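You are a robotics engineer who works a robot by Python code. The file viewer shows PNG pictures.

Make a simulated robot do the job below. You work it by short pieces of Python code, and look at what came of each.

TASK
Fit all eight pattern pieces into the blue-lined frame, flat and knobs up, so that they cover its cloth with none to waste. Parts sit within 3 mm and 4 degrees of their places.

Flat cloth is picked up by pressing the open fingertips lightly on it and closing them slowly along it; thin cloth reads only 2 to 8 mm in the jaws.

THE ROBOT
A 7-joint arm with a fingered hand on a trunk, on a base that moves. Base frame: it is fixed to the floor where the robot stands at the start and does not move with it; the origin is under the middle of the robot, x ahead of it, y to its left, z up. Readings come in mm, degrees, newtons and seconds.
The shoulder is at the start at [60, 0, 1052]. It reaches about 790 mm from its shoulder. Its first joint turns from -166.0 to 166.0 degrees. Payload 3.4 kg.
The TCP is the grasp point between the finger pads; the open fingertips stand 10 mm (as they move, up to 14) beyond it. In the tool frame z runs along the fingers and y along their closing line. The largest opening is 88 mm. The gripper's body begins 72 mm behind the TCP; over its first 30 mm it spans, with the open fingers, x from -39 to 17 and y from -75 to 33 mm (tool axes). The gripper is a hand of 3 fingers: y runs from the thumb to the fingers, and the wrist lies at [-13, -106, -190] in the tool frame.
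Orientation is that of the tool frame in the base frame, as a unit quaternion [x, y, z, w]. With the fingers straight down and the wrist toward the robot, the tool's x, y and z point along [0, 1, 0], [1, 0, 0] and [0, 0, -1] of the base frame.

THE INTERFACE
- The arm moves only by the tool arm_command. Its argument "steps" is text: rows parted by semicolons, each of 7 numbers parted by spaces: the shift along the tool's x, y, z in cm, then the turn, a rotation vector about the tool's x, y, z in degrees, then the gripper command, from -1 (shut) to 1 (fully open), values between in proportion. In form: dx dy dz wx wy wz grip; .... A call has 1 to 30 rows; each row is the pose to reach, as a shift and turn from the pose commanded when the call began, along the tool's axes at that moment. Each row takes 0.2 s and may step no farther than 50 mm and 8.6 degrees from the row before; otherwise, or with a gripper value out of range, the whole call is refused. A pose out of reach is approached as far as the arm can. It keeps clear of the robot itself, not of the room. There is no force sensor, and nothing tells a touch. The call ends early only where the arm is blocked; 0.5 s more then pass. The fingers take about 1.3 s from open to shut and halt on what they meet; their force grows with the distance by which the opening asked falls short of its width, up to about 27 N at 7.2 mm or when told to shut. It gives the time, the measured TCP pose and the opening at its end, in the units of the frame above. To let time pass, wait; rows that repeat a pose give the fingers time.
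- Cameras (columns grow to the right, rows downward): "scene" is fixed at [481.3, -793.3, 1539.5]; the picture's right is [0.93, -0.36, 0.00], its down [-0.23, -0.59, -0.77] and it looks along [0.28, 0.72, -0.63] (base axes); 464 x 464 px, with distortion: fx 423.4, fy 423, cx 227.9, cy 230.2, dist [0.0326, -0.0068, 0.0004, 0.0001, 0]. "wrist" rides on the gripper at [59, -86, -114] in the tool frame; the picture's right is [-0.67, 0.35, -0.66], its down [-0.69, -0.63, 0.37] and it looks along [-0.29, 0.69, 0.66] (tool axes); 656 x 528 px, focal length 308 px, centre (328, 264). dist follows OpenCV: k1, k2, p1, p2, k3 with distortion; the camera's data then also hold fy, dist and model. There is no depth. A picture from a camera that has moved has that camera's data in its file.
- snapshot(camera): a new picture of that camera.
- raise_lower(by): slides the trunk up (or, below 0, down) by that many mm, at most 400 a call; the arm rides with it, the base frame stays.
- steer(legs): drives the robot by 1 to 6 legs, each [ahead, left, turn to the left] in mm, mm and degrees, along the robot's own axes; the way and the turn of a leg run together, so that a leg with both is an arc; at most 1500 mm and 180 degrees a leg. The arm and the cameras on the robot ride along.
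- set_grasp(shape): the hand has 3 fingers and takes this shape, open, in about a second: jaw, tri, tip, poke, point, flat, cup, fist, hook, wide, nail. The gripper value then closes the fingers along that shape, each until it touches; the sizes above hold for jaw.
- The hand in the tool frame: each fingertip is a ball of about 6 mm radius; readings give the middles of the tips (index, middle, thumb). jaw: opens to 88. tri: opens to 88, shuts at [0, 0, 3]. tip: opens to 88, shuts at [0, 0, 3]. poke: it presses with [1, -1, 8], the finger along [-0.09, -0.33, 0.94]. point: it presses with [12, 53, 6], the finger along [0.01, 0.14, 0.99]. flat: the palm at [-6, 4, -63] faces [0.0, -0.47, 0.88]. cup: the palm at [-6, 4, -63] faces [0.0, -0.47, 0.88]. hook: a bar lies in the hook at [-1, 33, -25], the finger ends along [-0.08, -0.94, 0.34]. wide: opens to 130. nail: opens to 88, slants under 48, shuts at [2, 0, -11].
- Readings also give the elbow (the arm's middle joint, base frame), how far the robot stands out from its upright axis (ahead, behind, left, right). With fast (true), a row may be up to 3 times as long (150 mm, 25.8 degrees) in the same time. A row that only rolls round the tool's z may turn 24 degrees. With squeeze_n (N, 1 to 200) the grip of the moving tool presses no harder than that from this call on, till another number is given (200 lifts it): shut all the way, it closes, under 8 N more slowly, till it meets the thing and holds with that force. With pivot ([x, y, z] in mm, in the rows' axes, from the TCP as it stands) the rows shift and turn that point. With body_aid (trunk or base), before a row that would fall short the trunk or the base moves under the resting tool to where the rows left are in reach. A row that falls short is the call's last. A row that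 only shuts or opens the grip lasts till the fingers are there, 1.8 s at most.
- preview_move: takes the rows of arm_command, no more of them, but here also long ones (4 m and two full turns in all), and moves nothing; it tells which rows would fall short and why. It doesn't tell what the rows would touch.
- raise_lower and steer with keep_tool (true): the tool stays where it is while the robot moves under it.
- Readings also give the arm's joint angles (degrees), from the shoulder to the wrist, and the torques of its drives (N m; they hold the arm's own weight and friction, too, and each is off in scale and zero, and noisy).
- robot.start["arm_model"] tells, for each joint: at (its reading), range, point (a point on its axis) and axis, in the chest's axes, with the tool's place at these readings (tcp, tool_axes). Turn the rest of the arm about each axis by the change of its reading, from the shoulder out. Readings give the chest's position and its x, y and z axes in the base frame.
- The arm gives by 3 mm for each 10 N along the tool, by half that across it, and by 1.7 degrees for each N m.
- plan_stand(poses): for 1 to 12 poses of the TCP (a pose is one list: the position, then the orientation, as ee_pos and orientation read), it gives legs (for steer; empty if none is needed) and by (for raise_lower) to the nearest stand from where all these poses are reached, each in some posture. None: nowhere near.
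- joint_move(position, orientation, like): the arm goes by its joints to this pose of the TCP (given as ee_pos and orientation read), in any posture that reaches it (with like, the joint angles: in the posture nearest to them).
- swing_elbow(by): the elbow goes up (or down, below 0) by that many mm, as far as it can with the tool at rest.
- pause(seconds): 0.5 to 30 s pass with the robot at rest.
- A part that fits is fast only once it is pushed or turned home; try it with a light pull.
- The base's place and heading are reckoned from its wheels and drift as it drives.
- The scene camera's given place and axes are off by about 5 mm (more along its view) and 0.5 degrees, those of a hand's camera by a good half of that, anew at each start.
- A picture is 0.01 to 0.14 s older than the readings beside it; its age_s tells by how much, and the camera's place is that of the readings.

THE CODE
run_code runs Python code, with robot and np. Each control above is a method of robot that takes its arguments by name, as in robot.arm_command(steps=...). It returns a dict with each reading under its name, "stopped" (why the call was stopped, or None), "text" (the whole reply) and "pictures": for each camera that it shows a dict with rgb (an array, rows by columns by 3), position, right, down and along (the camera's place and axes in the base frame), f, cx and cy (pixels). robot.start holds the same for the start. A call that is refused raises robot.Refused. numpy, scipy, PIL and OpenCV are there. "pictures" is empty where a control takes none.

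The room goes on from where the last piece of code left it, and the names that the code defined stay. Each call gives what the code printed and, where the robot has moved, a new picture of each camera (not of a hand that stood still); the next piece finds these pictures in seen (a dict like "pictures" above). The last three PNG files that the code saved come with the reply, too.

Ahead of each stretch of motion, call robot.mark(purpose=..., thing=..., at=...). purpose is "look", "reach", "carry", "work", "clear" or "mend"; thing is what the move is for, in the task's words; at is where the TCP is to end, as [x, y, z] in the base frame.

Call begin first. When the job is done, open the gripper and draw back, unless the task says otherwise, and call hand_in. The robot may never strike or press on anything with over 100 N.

Request:
begin()

```text
The code runs in /workdir/runs/start0.
t: 0.0
ee_pos: [424.5, -132.6, 1066.1]
orientation: [0.707, 0.707, 0.0, 0.001]
finger_gap: 87.5
shape: jaw
fingertips: [[5.3, 49.2, 2.1], [-8.9, 50.1, 3.7], [-0.3, -49.6, 0.8]]
joint angles: [-2.9, -11.2, -29.1, 116.7, 16.4, 40.8, -36.6]
joint torques: [-0.07, -3.94, 0.58, -4.95, 0.17, -0.31, -0.02]
elbow: [42.1, -16.9, 1315.6]
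trunk travel left (down, up): [-525.0, 65.0]
robot x, y, heading: [-1.4, -2.9, 0.1]
stands out: [488.0, 245.0, 238.0, 237.0]
chest position: [-0.3, 0.5, 1052.1]
chest axes: [[1.0, 0.0, 0.0006], [0.0, 1.0, -0.0003], [-0.0006, 0.0003, 1.0]]
at 0 s; pictures: scene, wrist
```

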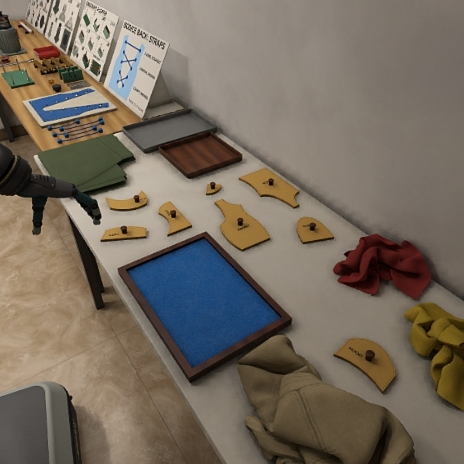

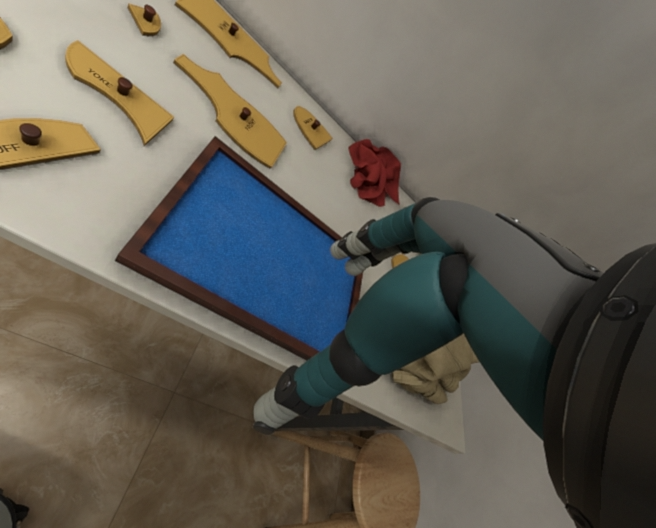

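```python
import cv2, json, os
from PIL import Image
print(robot.start.keys())
print(robot.start['text'])
print(robot.start['arm_model'])
for k,p in robot.start['pictures'].items():
    print(k,{a:(b if a!='rgb' else b.shape) for a,b in p.items()})
S0=robot.start['pictures']['scene']; W0=robot.start['pictures']['wrist']
def up(img,box,s,name):
    x0,y0,x1,y1=box
    c=cv2.resize(img[y0:y1,x0:x1],None,fx=s,fy=s,interpolation=cv2.INTER_CUBIC)
    Image.fromarray(c).save(name)
up(S0['rgb'],(80,150,420,410),4,'a.png')
up(W0['rgb'],(0,0,420,380),3,'b.png')
print(os.listdir('.'))
```

```text
dict_keys(['stopped', 'text', 't', 'ee_pos', 'orientation', 'finger_gap', 'shape', 'fingertips', 'joint angles', 'joint torques', 'elbow', 'trunk travel left (down, up)', 'robot x, y, heading', 'stands out', 'chest position', 'chest axes', 'pictures', 'arm_model'])
t: 0.0
ee_pos: [424.5, -132.6, 1066.1]
orientation: [0.707, 0.707, 0.0, 0.001]
finger_gap: 87.5
shape: jaw
fingertips: [[5.3, 49.2, 2.1], [-8.9, 50.1, 3.7], [-0.3, -49.6, 0.8]]
joint angles: [-2.9, -11.2, -29.1, 116.7, 16.4, 40.8, -36.6]
joint torques: [-0.07, -3.94, 0.58, -4.95, 0.17, -0.31, -0.02]
elbow: [42.1, -16.9, 1315.6]
trunk travel left (down, up): [-525.0, 65.0]
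robot x, y, heading: [-1.4, -2.9, 0.1]
stands out: [488.0, 245.0, 238.0, 237.0]
chest position: [-0.3, 0.5, 1052.1]
chest axes: [[1.0, 0.0, 0.0006], [0.0, 1.0, -0.0003], [-0.0006, 0.0003, 1.0]]
{'at': [-2.94, -11.17, -29.06, 116.68, 16.38, 40.79, -36.62], 'range': [[-164.0, 164.0], [-84.0, 118.0], [-147.0, 147.0], [2.0, 147.0], [-164.0, 164.0], [-115.0, 115.0], [-172.0, 172.0]], 'point': [[60.5, -0.3, -153.2], [60.6, -0.4, 0.3], [45.6, -1.2, 77.0], [40.6, -18.1, 261.6], [135.1, -64.0, 265.4], [319.8, -146.2, 204.2], [361.9, -146.2, 148.2]], 'axis': [[-0.0006, 0.0003, -1.0], [-0.0512, 0.9987, 0.0004], [-0.1929, -0.0103, 0.9812], [0.4311, 0.8974, 0.0942], [0.8742, -0.3896, -0.2898], [0.4766, 0.8025, 0.3589], [0.6013, 0.0002, -0.799]], 'slides': [False, False, False, False, False, False, False], 'tcp': [425.6, -133.5, 14.3], 'tool_axes': [[-0.0001, 1.0, 0.0002], [1.0, 0.0001, -0.0006], [-0.0006, 0.0002, -1.0]]}
scene {'position': array([ 481.3, -793.3, 1539.5]), 'right': array([ 0.9323, -0.3616,  0.    ]), 'down': array([-0.2287, -0.5895, -0.7747]), 'along': array([ 0.2802,  0.7223, -0.6323]), 'f': 423.4, 'cx': 227.9, 'cy': 230.2, 'fy': 423.0, 'dist': array([ 0.0326, -0.0068,  0.0004,  0.0001,  0.    ]), 'model': 'radial', 'age_s': 0.091, 'rgb': (464, 464, 3)}
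wrist {'position': array([ 338.7,  -73.4, 1179.7]), 'right': array([ 0.3486, -0.6689,  0.6567]), 'down': array([-0.6288, -0.6863, -0.3653]), 'along': array([ 0.695 , -0.2856, -0.6598]), 'f': 308.0, 'cx': 328.0, 'cy': 264.0, 'age_s': 0.081, 'rgb': (528, 656, 3)}
['now.json', '.link', '.new', 'a.png', '.mark', '.shown', 'printed.txt', 'pics', 'b.png']
at 0 s; pictures: a.png, b.png
```

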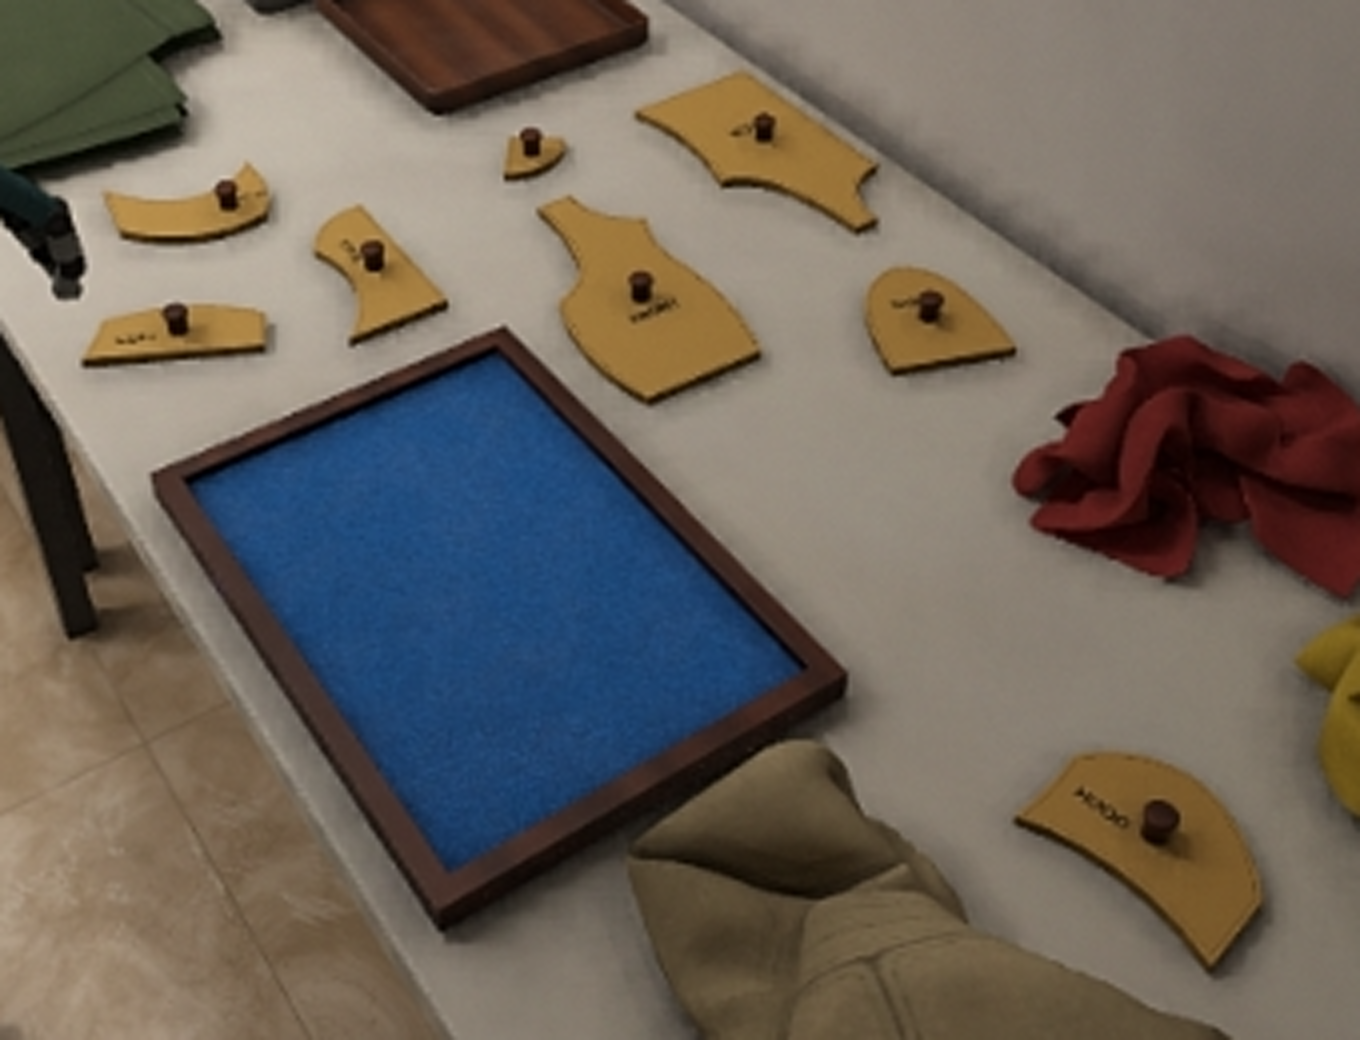

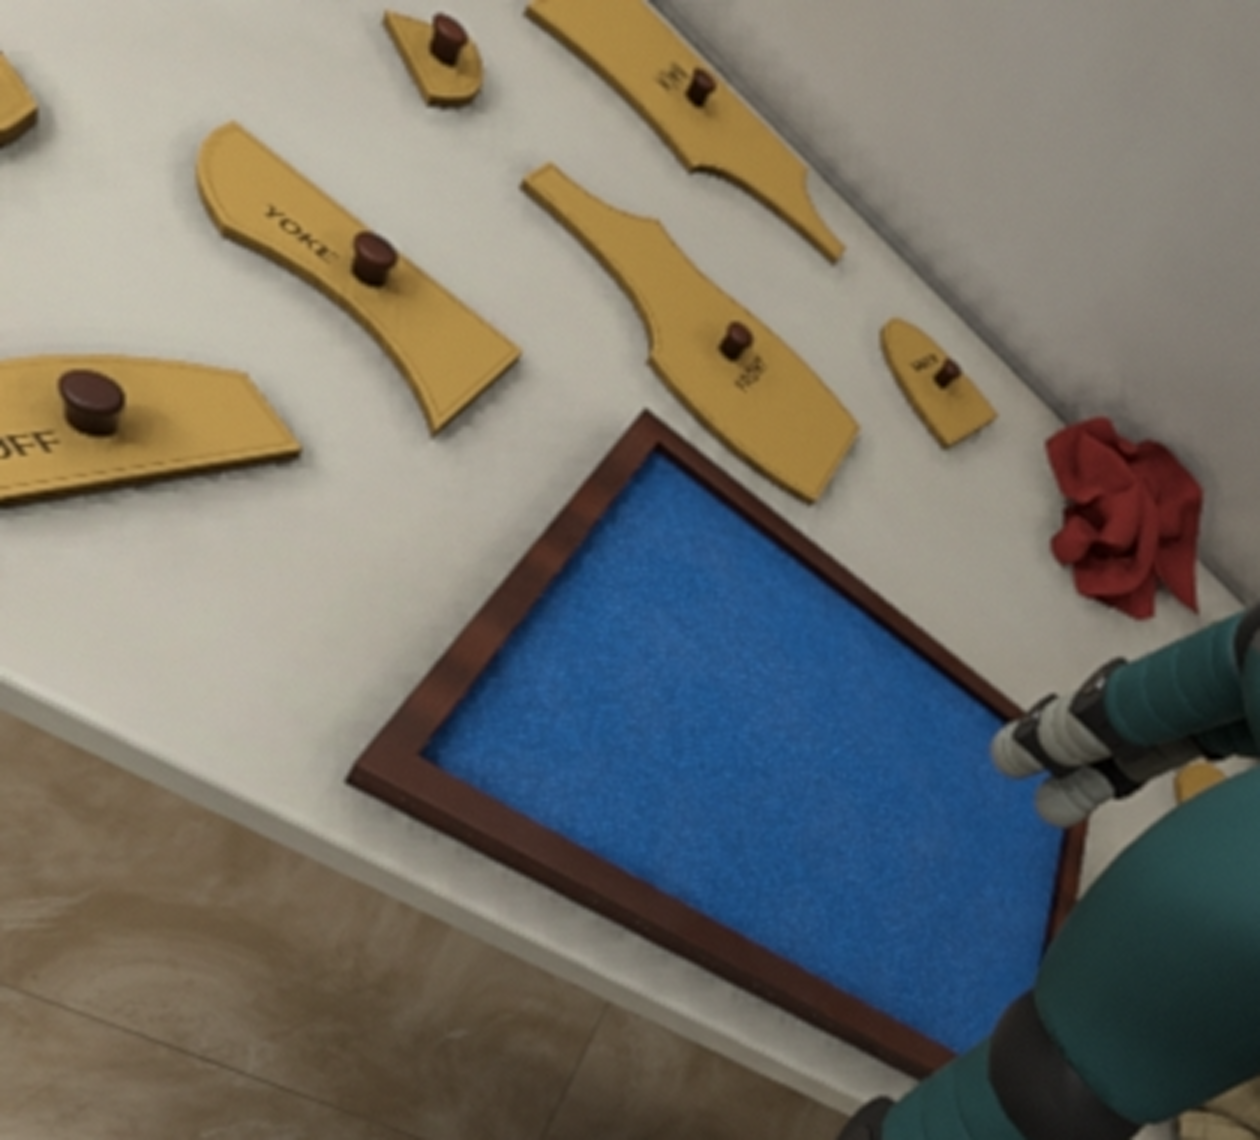

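```python
from scipy.spatial.transform import Rotation as Rot
def camR(c):
    R=np.array([c['right'],c['down'],c['along']],float)
    u,s,vt=np.linalg.svd(R); return u@vt
def camK(c): return np.array([[c['f'],0,c['cx']],[0,c.get('fy',c['f']),c['cy']],[0,0,1.]])
def proj(c,P):
    P=np.asarray(P,float); sh=P.shape[:-1]
    X=(P.reshape(-1,3)-c['position'])@camR(c).T
    x=X[:,0]/X[:,2]; y=X[:,1]/X[:,2]
    if 'dist' in c and c['dist'] is not None:
        k1,k2,p1,p2,k3=c['dist']; r2=x*x+y*y; f=1+k1*r2+k2*r2*r2+k3*r2**3
        x,y=x*f+2*p1*x*y+p2*(r2+2*x*x), y*f+p1*(r2+2*y*y)+2*p2*x*y
    return np.stack([c['f']*x+c['cx'],c.get('fy',c['f'])*y+c['cy']],-1).reshape(sh+(2,))
def ray(c,uv):
    uv=np.asarray(uv,float).reshape(-1,1,2)
    n=cv2.undistortPoints(uv,camK(c),np.array(c['dist']) if 'dist' in c else None).reshape(-1,2)
    d=np.c_[n,np.ones(len(n))]@camR(c)
    return d/np.linalg.norm(d,axis=1,keepdims=True)
def onz(c,uv,z):
    d=ray(c,uv); t=(z-c['position'][2])/d[:,2]
    return c['position']+d*t[:,None]
def tri(obs):
    A=np.zeros((3,3));b=np.zeros(3)
    for c,uv in obs:
        d=ray(c,uv)[0]; M=np.eye(3)-np.outer(d,d); A+=M;b+=M@c['position']
    P=np.linalg.solve(A,b)
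    return P,[np.round(proj(c,P)-uv,1) for c,uv in obs]
fa=lambda x,y:np.array([80+(x+.5)/4-.5,150+(y+.5)/4-.5]); fb=lambda x,y:np.array([(x+.5)/3-.5,(y+.5)/3-.5])
for n,a,b in [('fr NL',(153,477),(347,773)),('fr FL',(503,327),(646,409)),('cuffknob',(175,311),(91,390)),('yokeknob',(372,248),(375,249)),('front knob',(641,279),(738,335)),('back knob',(765,120),(703,80)),('small knob',(531,135),(450,29)),('pocket knob',(931,299),(949,369)),('yoke c',(447,301),(520,353)),('yoke c2',(351,339),(433,430)),('front c',(760,351),(858,427)),('front c2',(648,398),(815,499)),('cuff',(265,346),(300,449))]:
    print(n,tri([(S0,fa(*a)),(W0,fb(*b))]))
```

```text
fr NL (array([496.84958074,  -8.75157194, 813.66829628]), [array([-0.9,  1. ]), array([ 1.3, -2.7])])
fr FL (array([741.56712598,  46.28395371, 817.60641621]), [array([-0.2,  0.6]), array([ 0.3, -1.1])])
cuffknob (array([539.24070381, 135.76771966, 822.98010385]), [array([-0.4,  0.7]), array([ 0.5, -1.9])])
yokeknob (array([681.77419395, 157.00556452, 821.97150945]), [array([-0.2,  0.8]), array([ 0.3, -2. ])])
front knob (array([846.00985519,  57.26358765, 819.59888253]), [array([-0.3,  1. ]), array([ 0.4, -1.7])])
back knob (array([1014.7871052 ,  209.99902423,  819.08884457]), [array([-0.1,  1.1]), array([ 0.3, -2.1])])
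small knob (array([836.44496791, 256.09522763, 820.05736738]), [array([-0.1,  0.9]), array([ 0.1, -2.1])])
pocket knob (array([1022.87860369,  -32.92164811,  817.64831294]), [array([-0.2,  1.1]), array([ 0.5, -1.4])])
yoke c (array([718.90731989, 102.53338501, 803.82912691]), [array([-0.3,  0.8]), array([ 0.4, -1.7])])
yoke c2 (array([645.93169181,  87.54846179, 802.96574401]), [array([-0.4,  0.9]), array([ 0.5, -1.9])])
front c (array([899.61335105, -23.61070825, 802.94654807]), [array([-0.2,  0.7]), array([ 0.3, -1. ])])
front c2 (array([810.78359412, -40.96592501, 804.17333297]), [array([-0.2,  0.6]), array([ 0.3, -0.9])])
cuff (array([590.32654185, 101.3077796 , 803.72186753]), [array([-0.3,  0.7]), array([ 0.5, -1.6])])
at 0 s; pictures: none, as the robot has not moved
```

```python
def rect(c,z,x0,x1,y0,y1,s=1.0,img=None):
    # picture: up=+x, left=+y
    xs=x1-(np.arange(int((x1-x0)*s))+.5)/s; ys=y1-(np.arange(int((y1-y0)*s))+.5)/s
    X,Y=np.meshgrid(xs,ys,indexing='ij')
    P=np.stack([X,Y,np.full_like(X,z)],-1)
    uv=proj(c,P).astype(np.float32)
    behind=((P-c['position'])@c['along'])<1
    uv[behind]=-10
    return cv2.remap(c['rgb'] if img is None else img,uv[...,0],uv[...,1],cv2.INTER_CUBIC)
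def grid(im,x0,x1,y0,y1,s,step=100):
    im=im.copy()
    for x in range(int(np.ceil(x0/step))*step,int(x1),step):
        r=int((x1-x)*s); cv2.line(im,(0,r),(12,r),(255,0,0),1); cv2.putText(im,str(x),(14,r+4),0,.4,(255,0,0))
    for y in range(int(np.ceil(y0/step))*step,int(y1),step):
        r=int((y1-y)*s); cv2.line(im,(r,0),(r,12),(255,0,0),1); cv2.putText(im,str(y),(r-10,24),0,.4,(255,0,0))
    return im
B=(430,1130,-560,400)
Image.fromarray(grid(rect(S0,803,*B,1.5),*B,1.5)).save('a.png')
Image.fromarray(grid(rect(W0,803,*B,1.5),*B,1.5)).save('b.png')
```

```text
at 0 s; pictures: a.png, b.png
```

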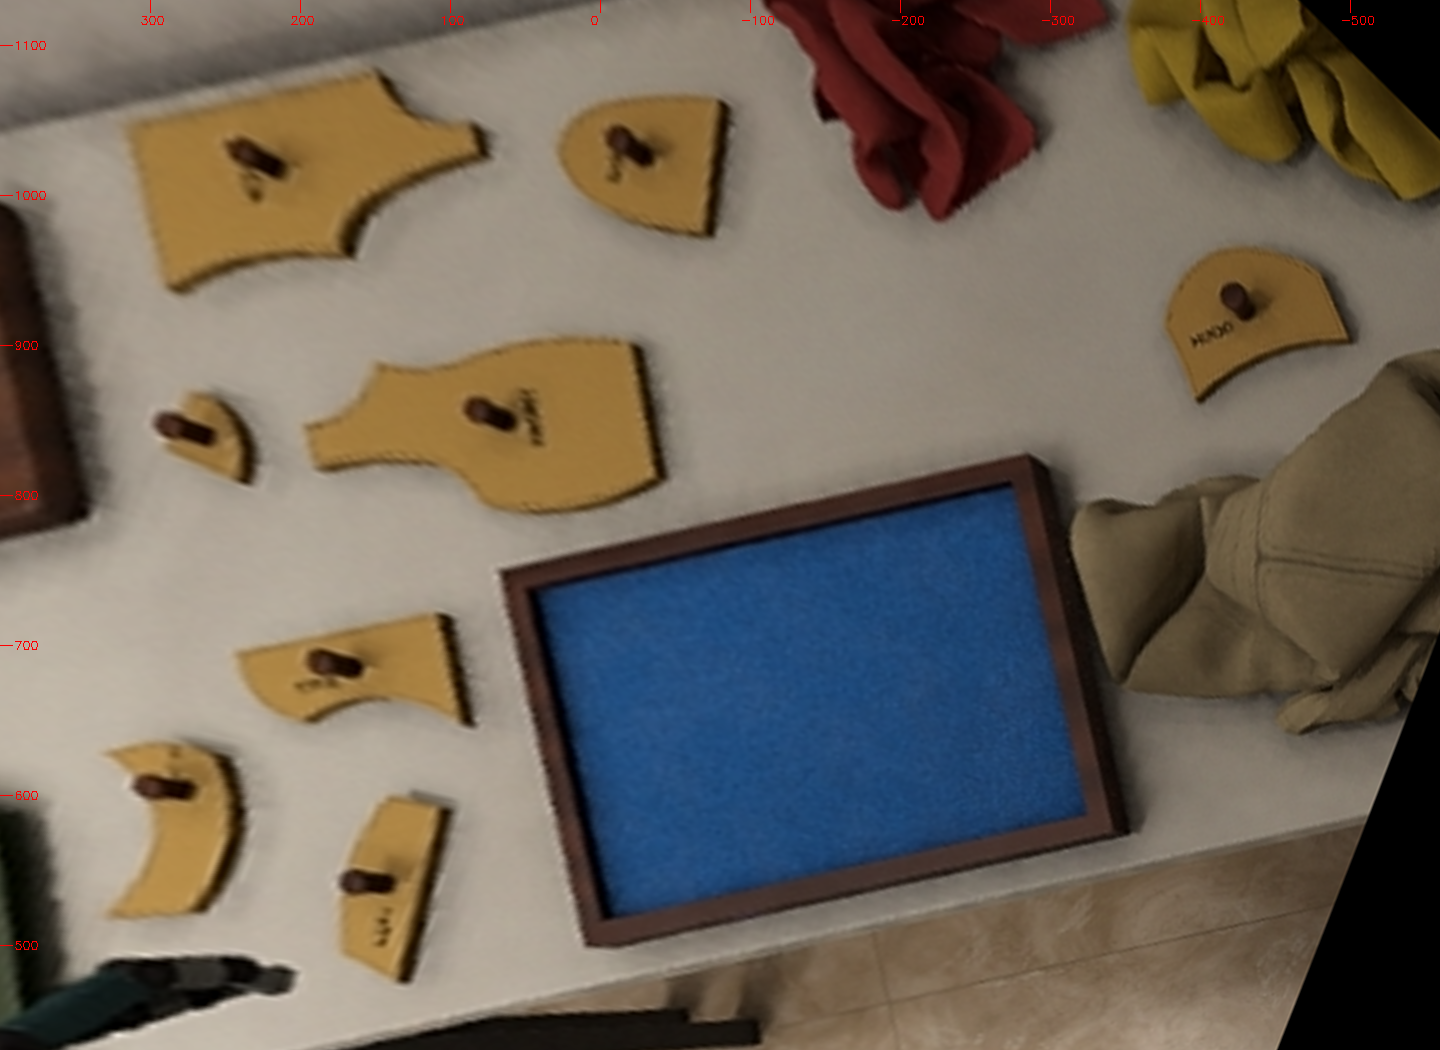

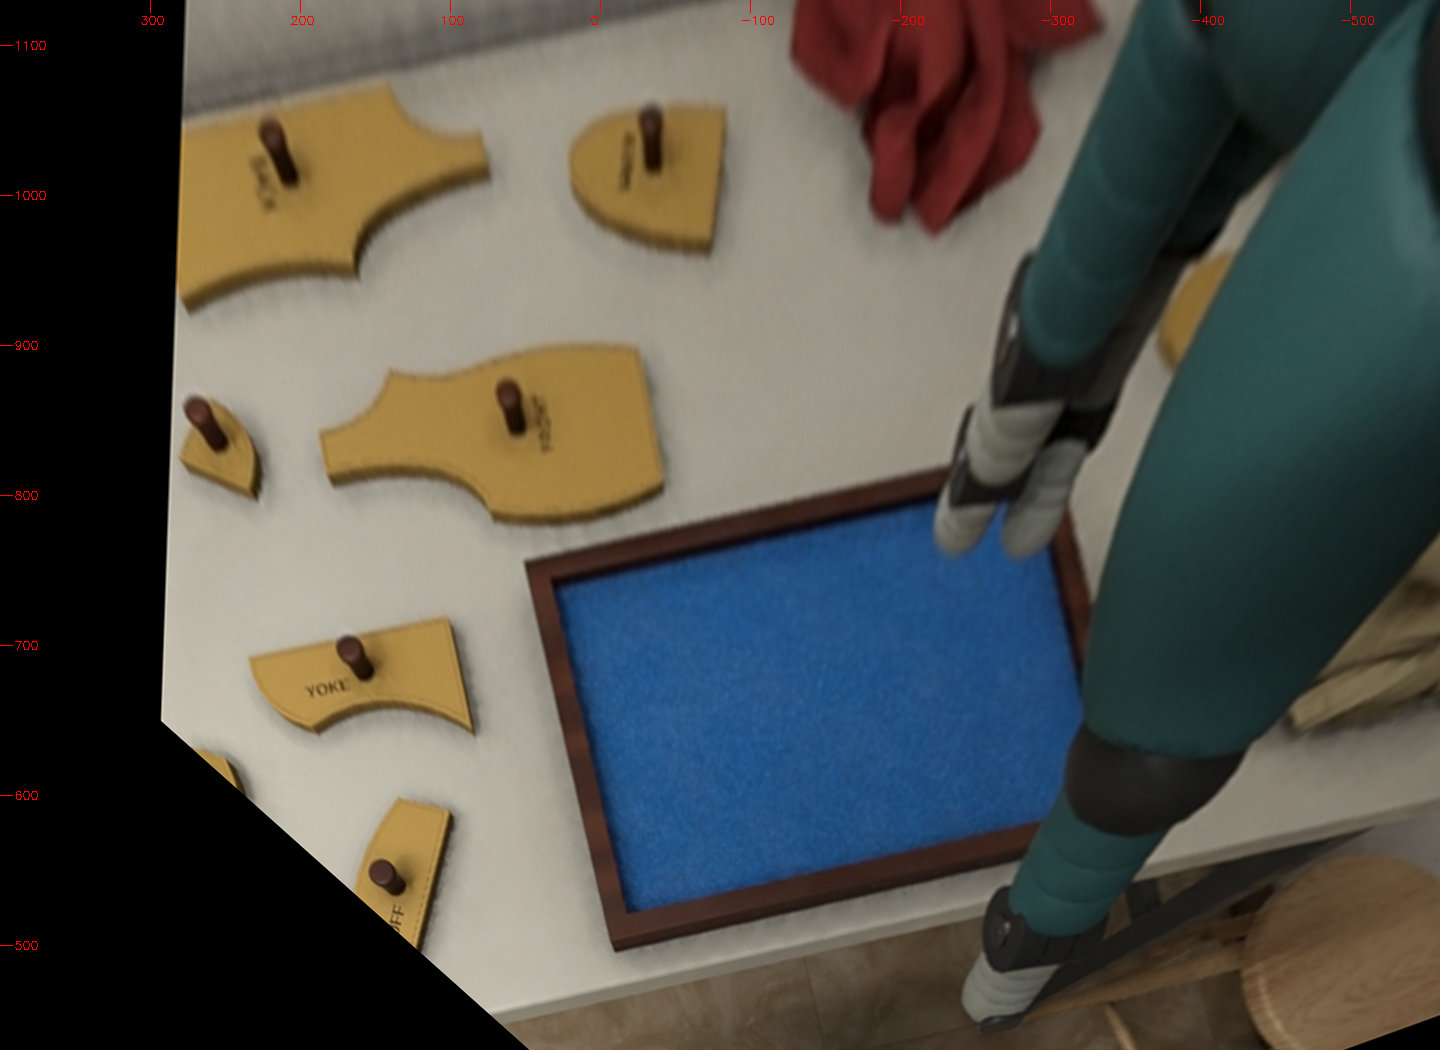

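```python
from scipy import ndimage as ndi
s=3
B=(430,1130,-560,400)
T=rect(S0,803,*B,s).astype(float)
def yellowness(T): return (T[...,0]-T[...,2])
Y=yellowness(T)
m=(Y>60)&(T[...,0]>105)&(T[...,1]>70)&(T[...,0]>T[...,1]*1.15)
m=ndi.binary_fill_holes(ndi.binary_closing(m,iterations=3))
knobs0=dict(cuff=(539,136),yoke=(682,157),front=(846,57),back=(1015,210),small=(836,256),pocket=(1023,-33),collar=(603,270),hood=(925,-432))
lab,n=ndi.label(m)
out={}
vis=T.astype(np.uint8).copy()
for k,(x,y) in knobs0.items():
    r,c=int((B[1]-x)*s),int((B[3]-y)*s)
    sub=lab[r-50:r+50,c-50:c+50]; l=np.bincount(sub[sub>0]).argmax()
    cs,_=cv2.findContours((lab==l).astype(np.uint8),cv2.RETR_EXTERNAL,cv2.CHAIN_APPROX_NONE)
    cc=cs[0][:,0,:].astype(float)
    out[k]=np.c_[B[1]-(cc[:,1]+.5)/s,B[3]-(cc[:,0]+.5)/s]
    print(k,(lab==l).sum()/s/s)
    cv2.drawContours(vis,cs,-1,(255,0,0),1)
Image.fromarray(vis[:,100:1600]).save('a.png')
for n,a in [('NL',(184,479)),('FL',(497,346)),('FR',(808,668)),('NR',(447,873))]:
    print(n,onz(S0,fa(*a),815))
try:
    import shapely; print('shapely')
except Exception as e: print(e)
try:
    import matplotlib; print('mpl')
except Exception as e: print(e)
```

```text
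cuff 4774.111111111111
yoke 6931.777777777777
front 18274.222222222223
back 18795.888888888887
small 1319.888888888889
pocket 7357.444444444444
collar 5683.11111111111
hood 6957.222222222223
NL [[516.62315327 -16.18091403 815.        ]]
FL [[733.71148802  34.1576023  815.        ]]
FR [[ 803.64954637 -283.27753841  815.        ]]
NR [[ 584.55144932 -332.20705533  815.        ]]
No module named 'shapely'
No module named 'matplotlib'
at 0 s; pictures: none, as the robot has not moved
```

View /workdir/runs/start0/a.png

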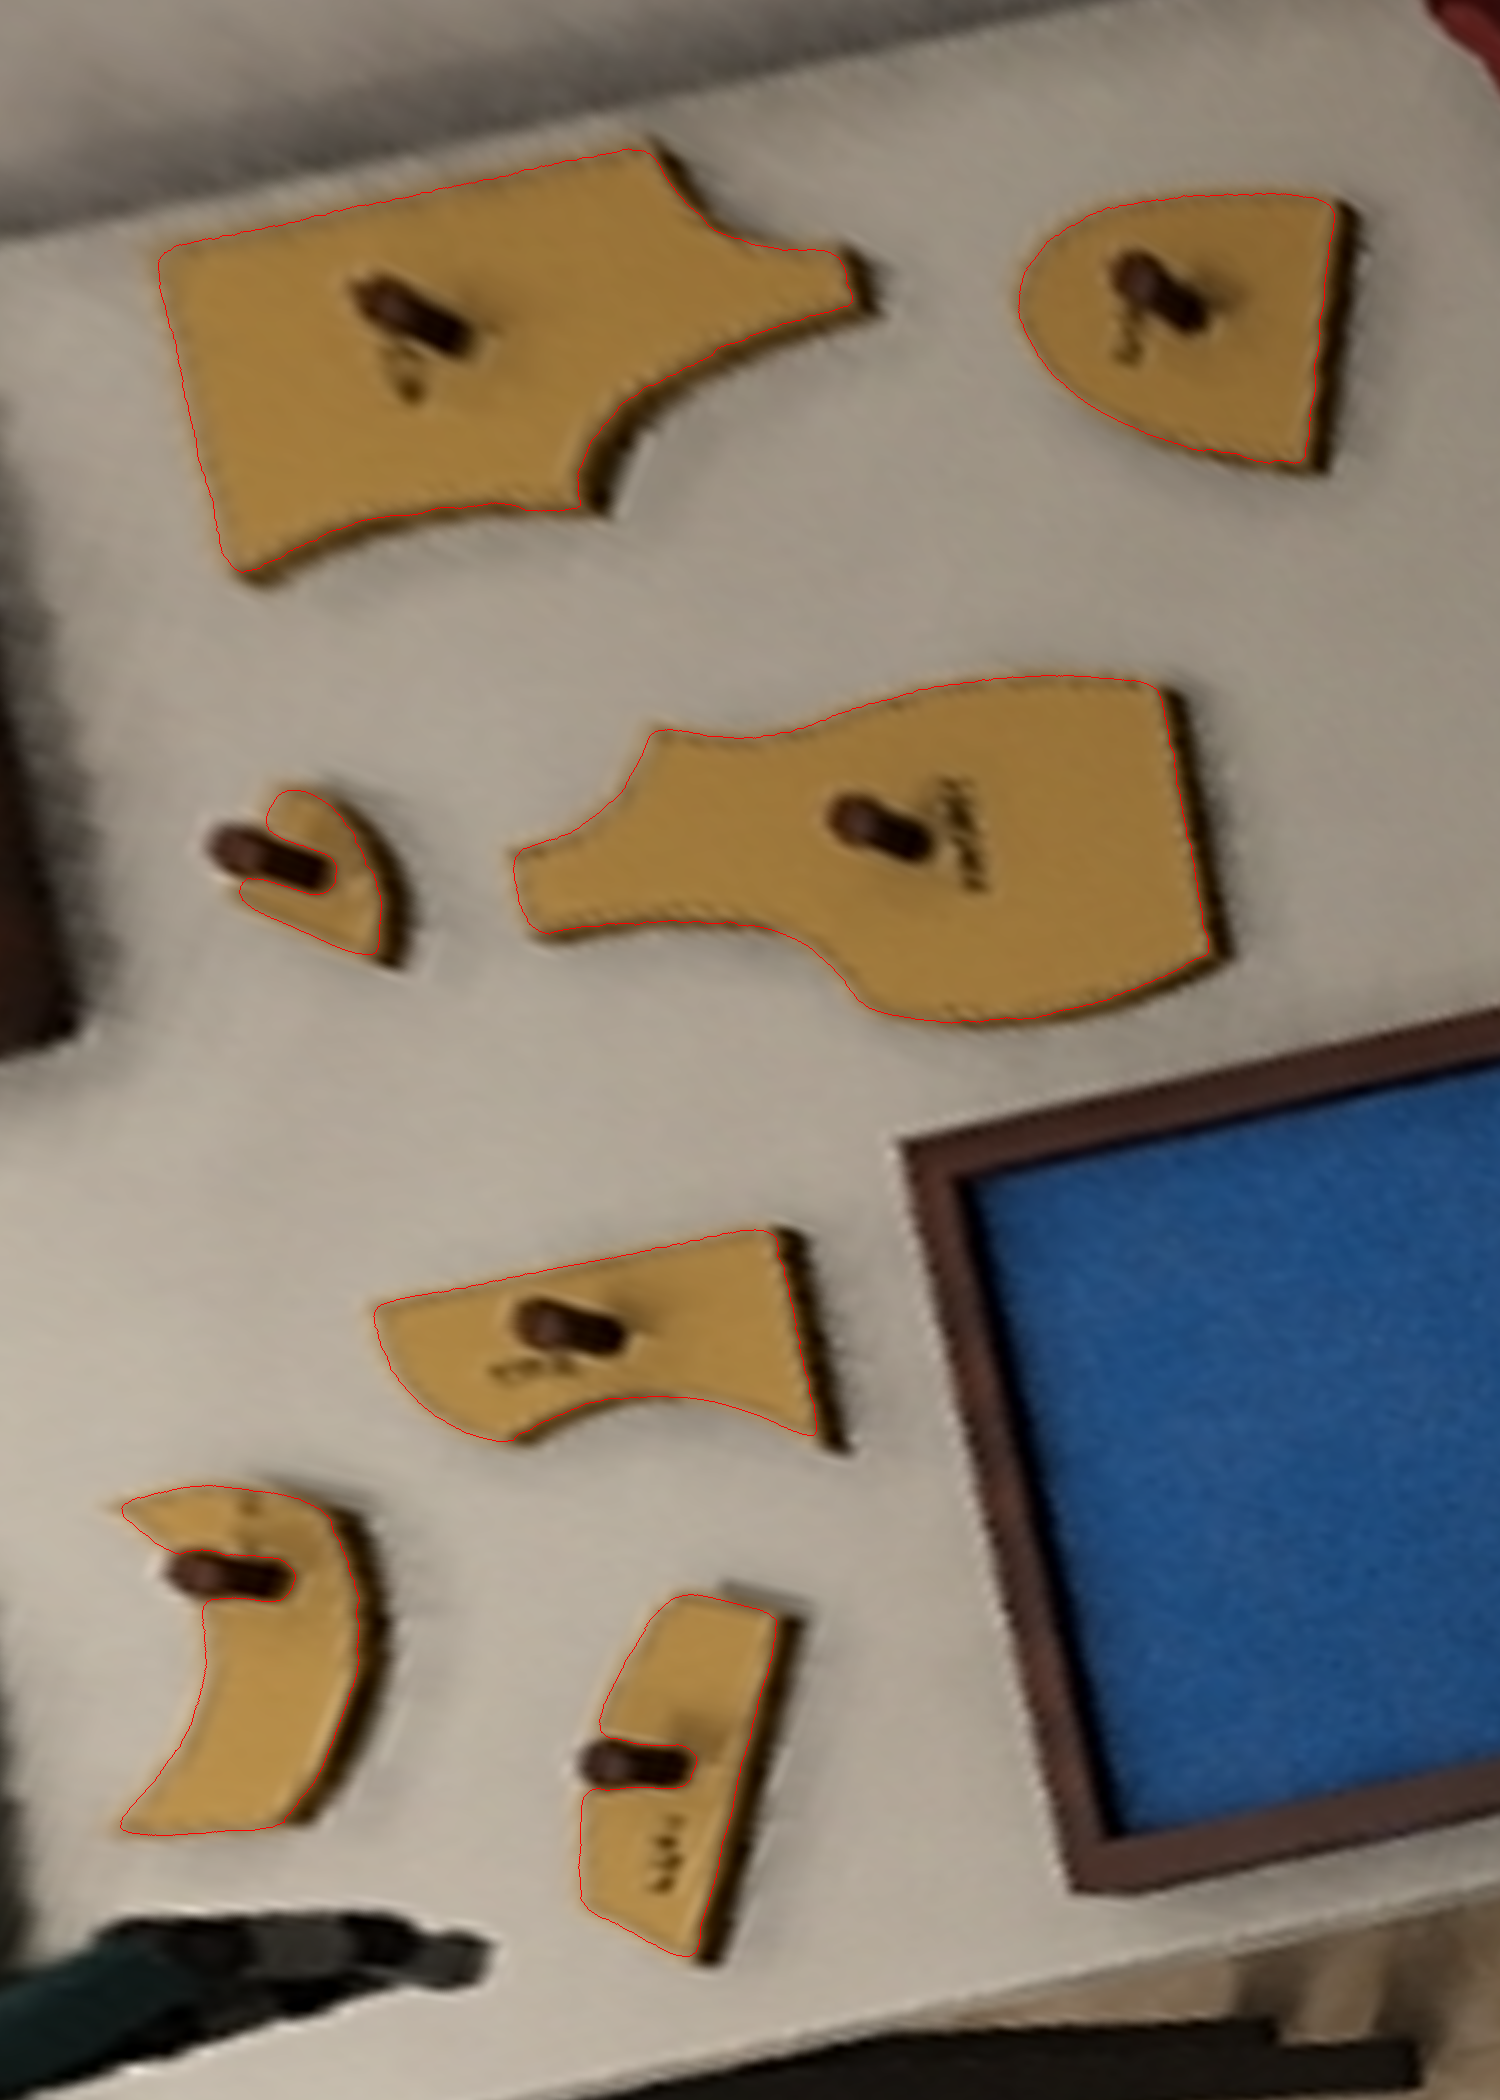

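```python
from scipy.spatial import cKDTree
from scipy.optimize import least_squares
def R2(a): a=np.radians(a); return np.array([[np.cos(a),-np.sin(a)],[np.sin(a),np.cos(a)]])
# layout coords: u (up, away from robot), v (left); origin frame centre
W,H=325,224
init=dict(back=(78,(-10,112)),front=(-100,(-20,-2)),yoke=(-12,(88,-95)),cuff=(-76,(-90,-105)),pocket=(95,(65,62)),hood=(-15,(-30,-108)),collar=(90,(40,-80)),small=(115,(92,143)))
def place(k,p): return (out[k]-knobs0[k])@R2(p[0]).T+np.array(p[1:3])
P={k:np.array([v[0],*v[1]],float) for k,v in init.items()}
def draw(P,name,s=3,polys=None):
    im=np.full((int((H+60)*s),int((W+60)*s),3),255,np.uint8)
    f=lambda q:np.c_[(W/2+30-q[:,1])*s,(H/2+30-q[:,0])*s]
    cv2.polylines(im,[np.int32(f(np.array([[H/2,W/2],[H/2,-W/2],[-H/2,-W/2],[-H/2,W/2]])))],True,(0,0,255),1)
    for i,k in enumerate(P):
        q=place(k,P[k]) if polys is None else polys[k]
        cv2.polylines(im,[np.int32(f(q)*8)],True,[(200,0,0),(0,140,0),(0,0,0),(200,0,200)][i%4],1,cv2.LINE_AA,3)
        cv2.putText(im,k,tuple(np.int32(f(P[k][None,1:3])[0])),0,.5,(0,0,0))
    Image.fromarray(im).save(name)
draw(P,'a.png')
Rd=np.array([[0,1,0],[1,0,0],[0,0,-1.]]).T
def Ryaw(yaw,tilt=0): # tilt>0: fingers lean forward along tool y
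    return Rot.from_euler('z',yaw,degrees=True).as_matrix()@Rd@Rot.from_euler('x',-tilt,degrees=True).as_matrix()
def quat(R): return Rot.from_matrix(R).as_quat().tolist()
print(Ryaw(0,20))
for tilt in (0,10,20):
    poses=[[1015,210,815]+quat(Ryaw(15,tilt)),[1023,-33,815]+quat(Ryaw(0,tilt)),[925,-432,815]+quat(Ryaw(-30,tilt)),[539,136,815]+quat(Ryaw(60,tilt))]
    print(tilt,robot.plan_stand(poses=poses)['text'])
    print(tilt,robot.plan_stand(poses=poses[:2])['text'])
```

```text
[[ 0.          0.93969262  0.34202014]
 [ 1.          0.          0.        ]
 [ 0.          0.34202014 -0.93969262]]
0 legs: [[525.0, -150.0, 0.0], [0.0, 0.0, 30.0]]
by: -200.0
0 legs: [[450.0, 75.0, 0.0], [0.0, 0.0, 15.0]]
by: -200.0
10 legs: [[525.0, -75.0, 0.0], [0.0, 0.0, 30.0]]
by: -300.0
10 legs: [[450.0, -75.0, 0.0]]
by: -200.0
20 legs: [[525.0, -225.0, 0.0], [0.0, 0.0, 30.0]]
by: -200.0
20 legs: [[375.0, 75.0, 0.0]]
by: -200.0
at 0 s; pictures: scene, wrist, a.png
```

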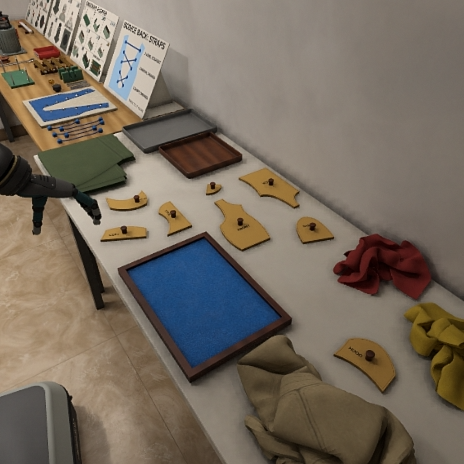

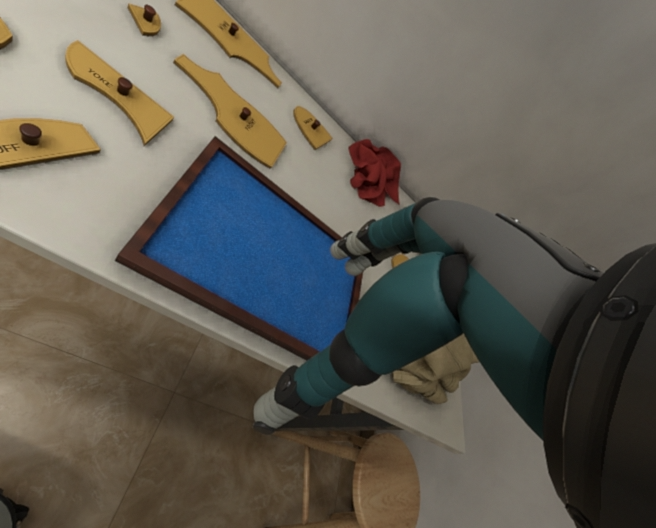

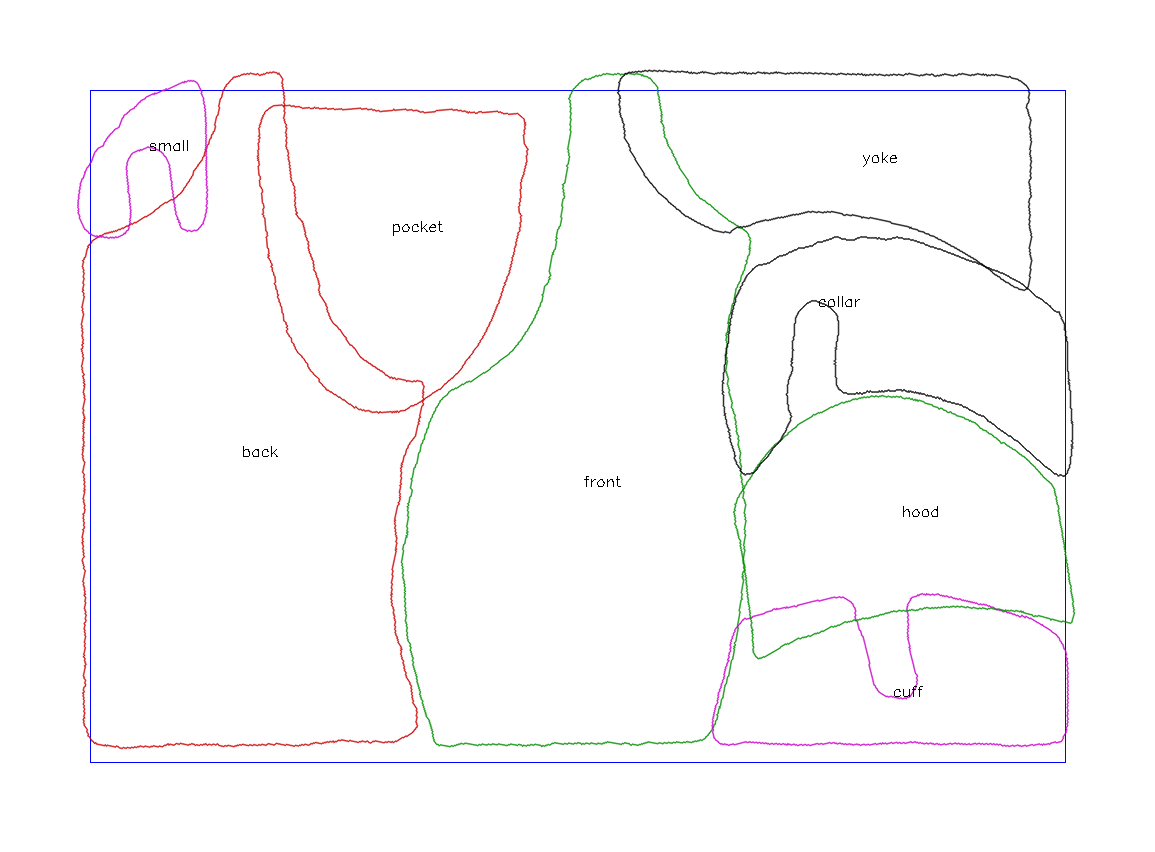

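```python
def bright(img,g=0.6): return (255*(img/255.)**g).astype(np.uint8)
up(bright(S0['rgb']),(0,140,260,464),4,'a.png')
up(bright(W0['rgb']),(0,200,500,528),3,'b.png')
print('leg',onz(S0,[(100,306)],0))
print('edge',onz(S0,[(62,202),(120,297),(222,462)],797))
print('edge w',onz(W0,[(0,226),(280,368),(465,450)],797))
for z in (200,250,300,350): print(z,onz(S0,[(60,383),(70,400),(78,460),(0,397)],z))
```

```text
leg [[399.05510818 657.03465408   0.        ]]
edge [[ 394.09486943  360.3186901   797.        ]
 [ 488.45176155  -83.16618682  797.        ]
 [ 582.26851068 -506.01312447  797.        ]]
edge w [[ 455.61300088   75.52681955  797.        ]
 [ 523.83095628 -251.94157916  797.        ]
 [ 644.60526949 -722.27787679  797.        ]]
200 [[ 233.65636388  168.96708417  200.        ]
 [ 260.10119738   92.05653993  200.        ]
 [ 265.90565601 -112.4879644   200.        ]
 [  44.90221889  189.52220198  200.        ]]
250 [[ 242.90024727  133.04819339  250.        ]
 [ 268.35796493   59.00851679  250.        ]
 [ 273.94575843 -137.900881    250.        ]
 [  61.19179639  152.83604289  250.        ]]
300 [[ 252.14413066   97.1293026   300.        ]
 [ 276.61473248   25.96049365  300.        ]
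 [ 281.98586086 -163.3137976   300.        ]
 [  77.48137388  116.14988381  300.        ]]
350 [[ 261.38801406   61.21041181  350.        ]
 [ 284.87150003   -7.08752949  350.        ]
 [ 290.02596329 -188.72671419  350.        ]
 [  93.77095138   79.46372472  350.        ]]
at 0 s; pictures: a.png, b.png
```

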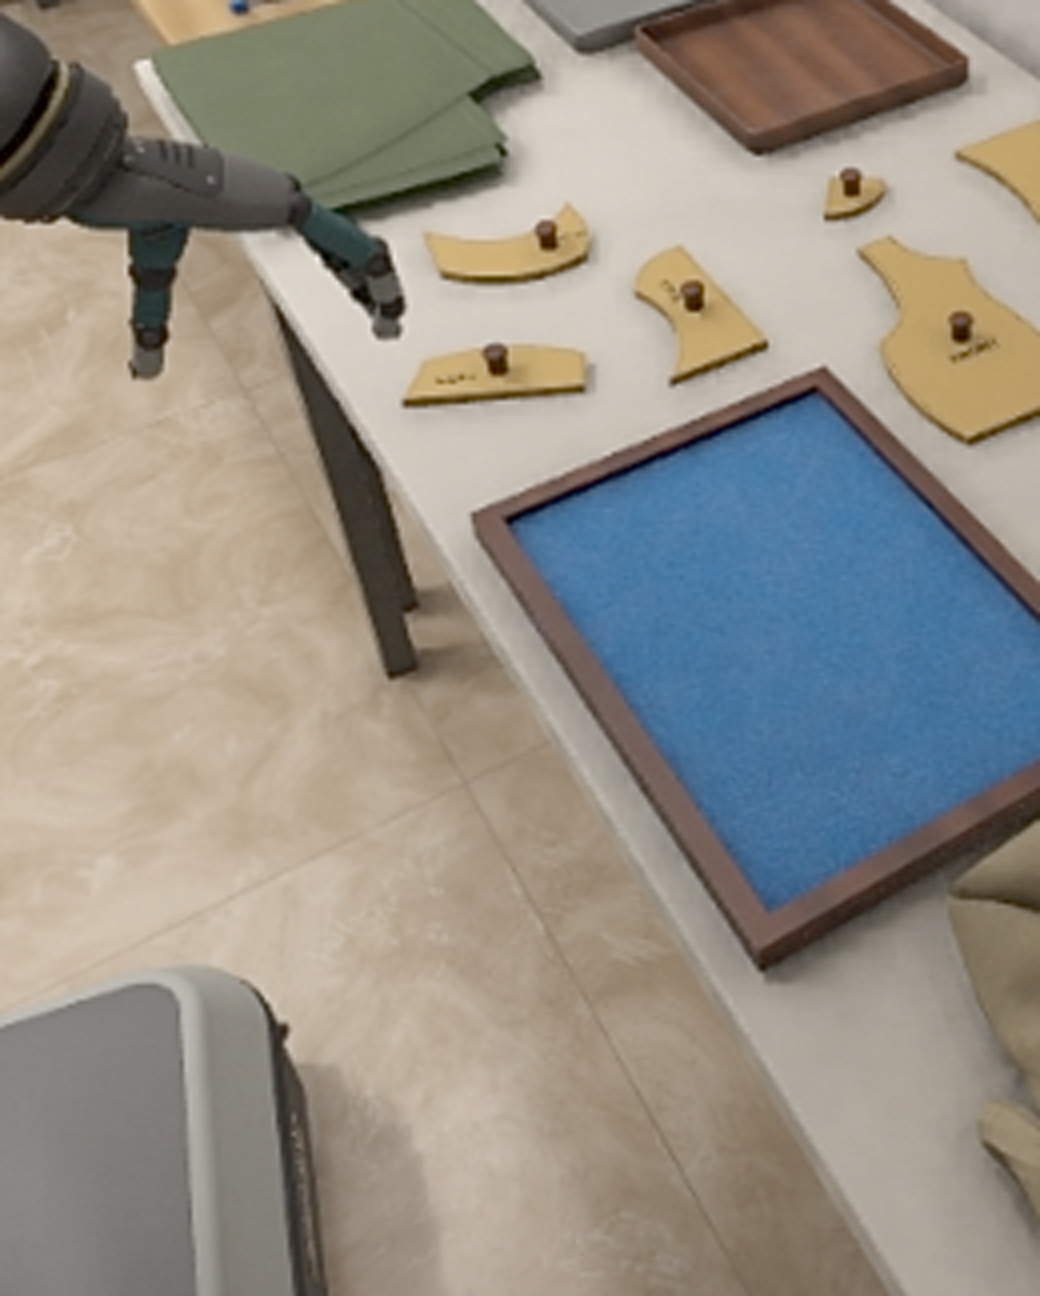

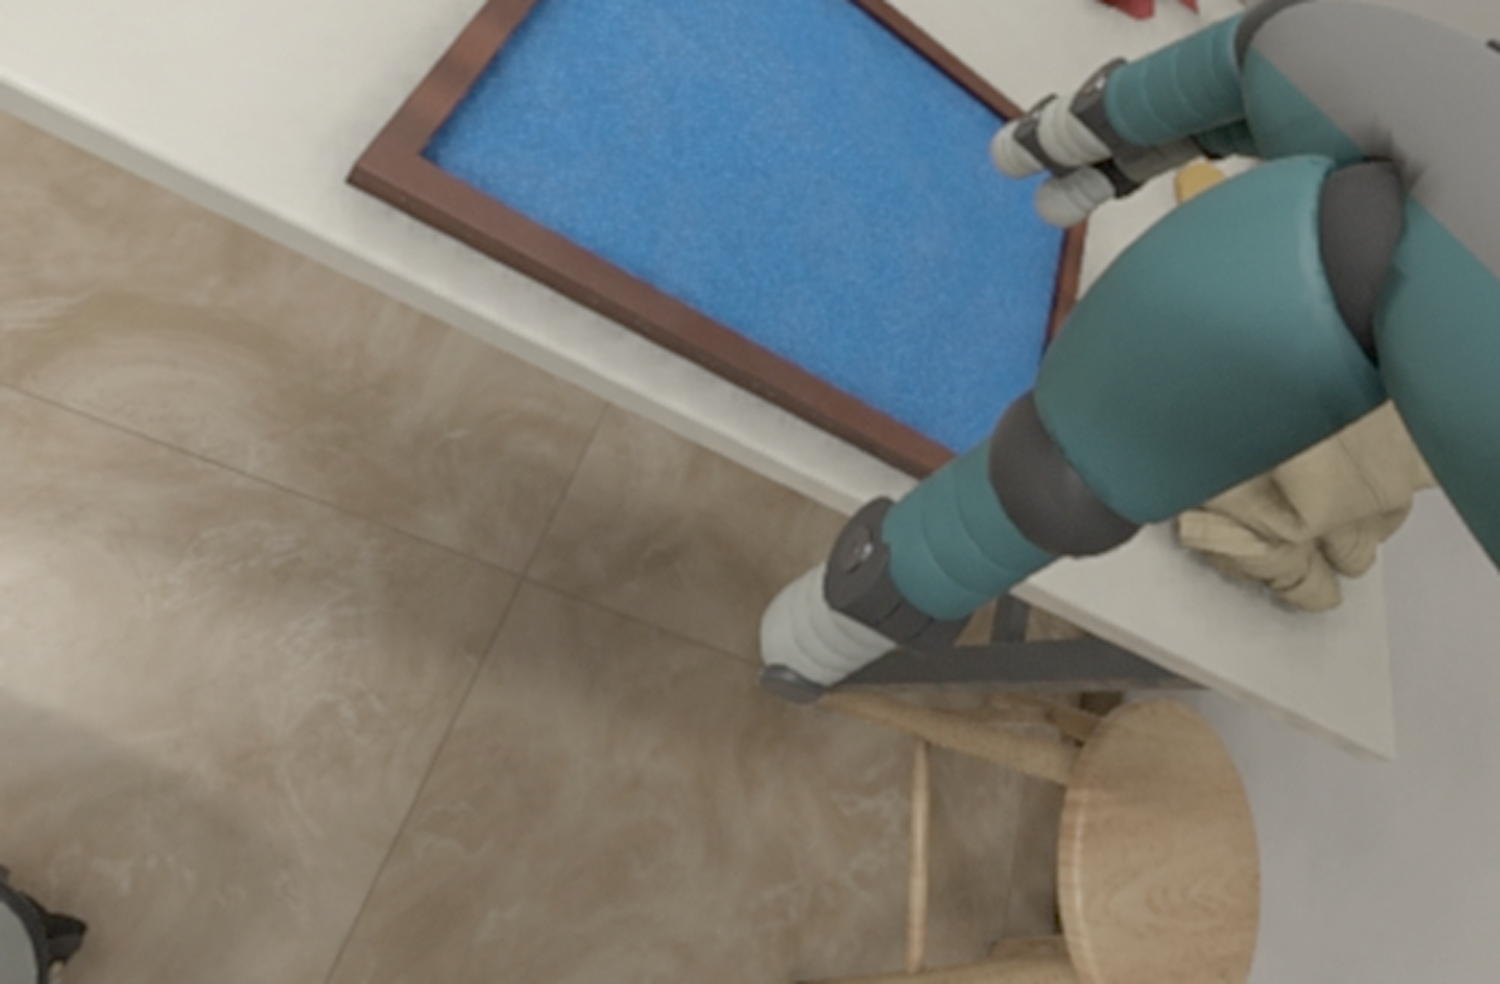

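```python
AM=robot.start['arm_model']; q0=np.array(AM['at']); AX=np.array(AM['axis']); AX/=np.linalg.norm(AX,axis=1,keepdims=True); PT=np.array(AM['point']); RNG=np.array(AM['range'])
def fk(q,allp=False):
    R=np.eye(3);t=np.zeros(3);pts=[]
    for i in range(7):
        pts.append(R@PT[i]+t)
        Ri=Rot.from_rotvec(AX[i]*np.radians(q[i]-q0[i])).as_matrix()
        t=t+R@(PT[i]-Ri@PT[i]); R=R@Ri
    p=R@np.array(AM['tcp'])+t; Rt=R@np.array(AM['tool_axes']).T
    return (p,Rt,np.array(pts)) if allp else (p,Rt)
for e in (2,10,20,30,45,60,90,116,147):
    q=q0.copy();q[3]=e; p,R,pts=fk(q,True); print(e,np.linalg.norm(pts[5]-pts[1]).round())
def ik(p,R,qi,w=0.02):
    def f(q):
        pp,RR=fk(q); return np.r_[pp-p,Rot.from_matrix(RR@R.T).as_rotvec()*300,w*(q-qi)]
    r=least_squares(f,np.clip(qi,RNG[:,0]+2.1,RNG[:,1]-2.1),bounds=(RNG[:,0]+2,RNG[:,1]-2))
    return r.x,np.linalg.norm(r.fun[:6])
for d in (600,650,670,690,710,730):
  for tilt in (0,8,15):
    q,e=ik(np.array([60+d,0,815-1020]),Ryaw(0,tilt),q0); print(d,tilt,q.round(),e.round(1))
r=robot.preview_move(steps="13 30 25 0 0 0 1"); print(r['text'])
r=robot.preview_move(steps="13 28 25 0 0 0 1"); print(r['text'])
r=robot.preview_move(steps="13 32 25 0 0 0 1"); print(r['text'])
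```

```text
2 572.0
10 575.0
20 574.0
30 569.0
45 554.0
60 529.0
90 454.0
116 363.0
147 233.0
600 0 [ -8.  51. -14.  76.  30.  19. -23.] 0.0
600 8 [  1.  47.  -1.  85.  28.   3. -29.] 0.0
600 15 [  8.  47.   9.  91.  13.  -9. -19.] 0.0
650 0 [ -7.  64. -18.  52.  28.  29. -15.] 0.0
650 8 [ -5.  59. -11.  65.  32.  13. -25.] 0.0
650 15 [  3.  56.   3.  73.  24.  -1. -27.] 0.0
670 0 [ -5.  73. -19.  37.  26.  36. -11.] 0.1
670 8 [ -6.  64. -14.  55.  31.  18. -21.] 0.0
670 15 [  0.  60.  -2.  64.  29.   4. -29.] 0.0
690 0 [ -2.  85. -22.  14.  25.  45.  -5.] 7.3
690 8 [ -5.  72. -17.  41.  29.  24. -15.] 0.0
690 15 [ -3.  66.  -8.  54.  32.   9. -26.] 0.0
710 0 [ -2.  85. -24.  14.  27.  43.  -5.] 24.4
710 8 [ -2.  86. -21.  14.  26.  35.  -6.] 3.5
710 15 [ -4.  74. -14.  40.  31.  16. -20.] 0.0
730 0 [ -2.  85. -26.  14.  29.  41.  -5.] 41.5
730 8 [ -2.  87. -24.  14.  28.  34.  -6.] 21.0
730 15 [ -2.  88. -21.  14.  27.  27.  -8.] 4.5
every row is in reach
fingertips at the last pose, as now bent (base frame): [[774.0, 2.0, 814.0], [775.0, -12.0, 813.0], [675.0, -3.0, 815.0]]
every row is in reach
fingertips at the last pose, as now bent (base frame): [[754.0, 2.0, 814.0], [755.0, -12.0, 813.0], [655.0, -3.0, 815.0]]
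would fall short: row 1 (row 1: the arm is stretched; short by 8.0 mm and 0.0 degrees; no clear posture reaches the last pose from here; it does with the base 100.0 mm ahead and 0.0 to the left; it does with the tool turned by [0.0, -30.0, 0.0] degrees about the base axes; with body_aid the robot looks for a place from which the rows are in reach)
fingertips at the last pose, as now bent (base frame): [[794.0, 2.0, 814.0], [795.0, -12.0, 813.0], [695.0, -3.0, 815.0]]
at 0 s; pictures: scene, wrist
```

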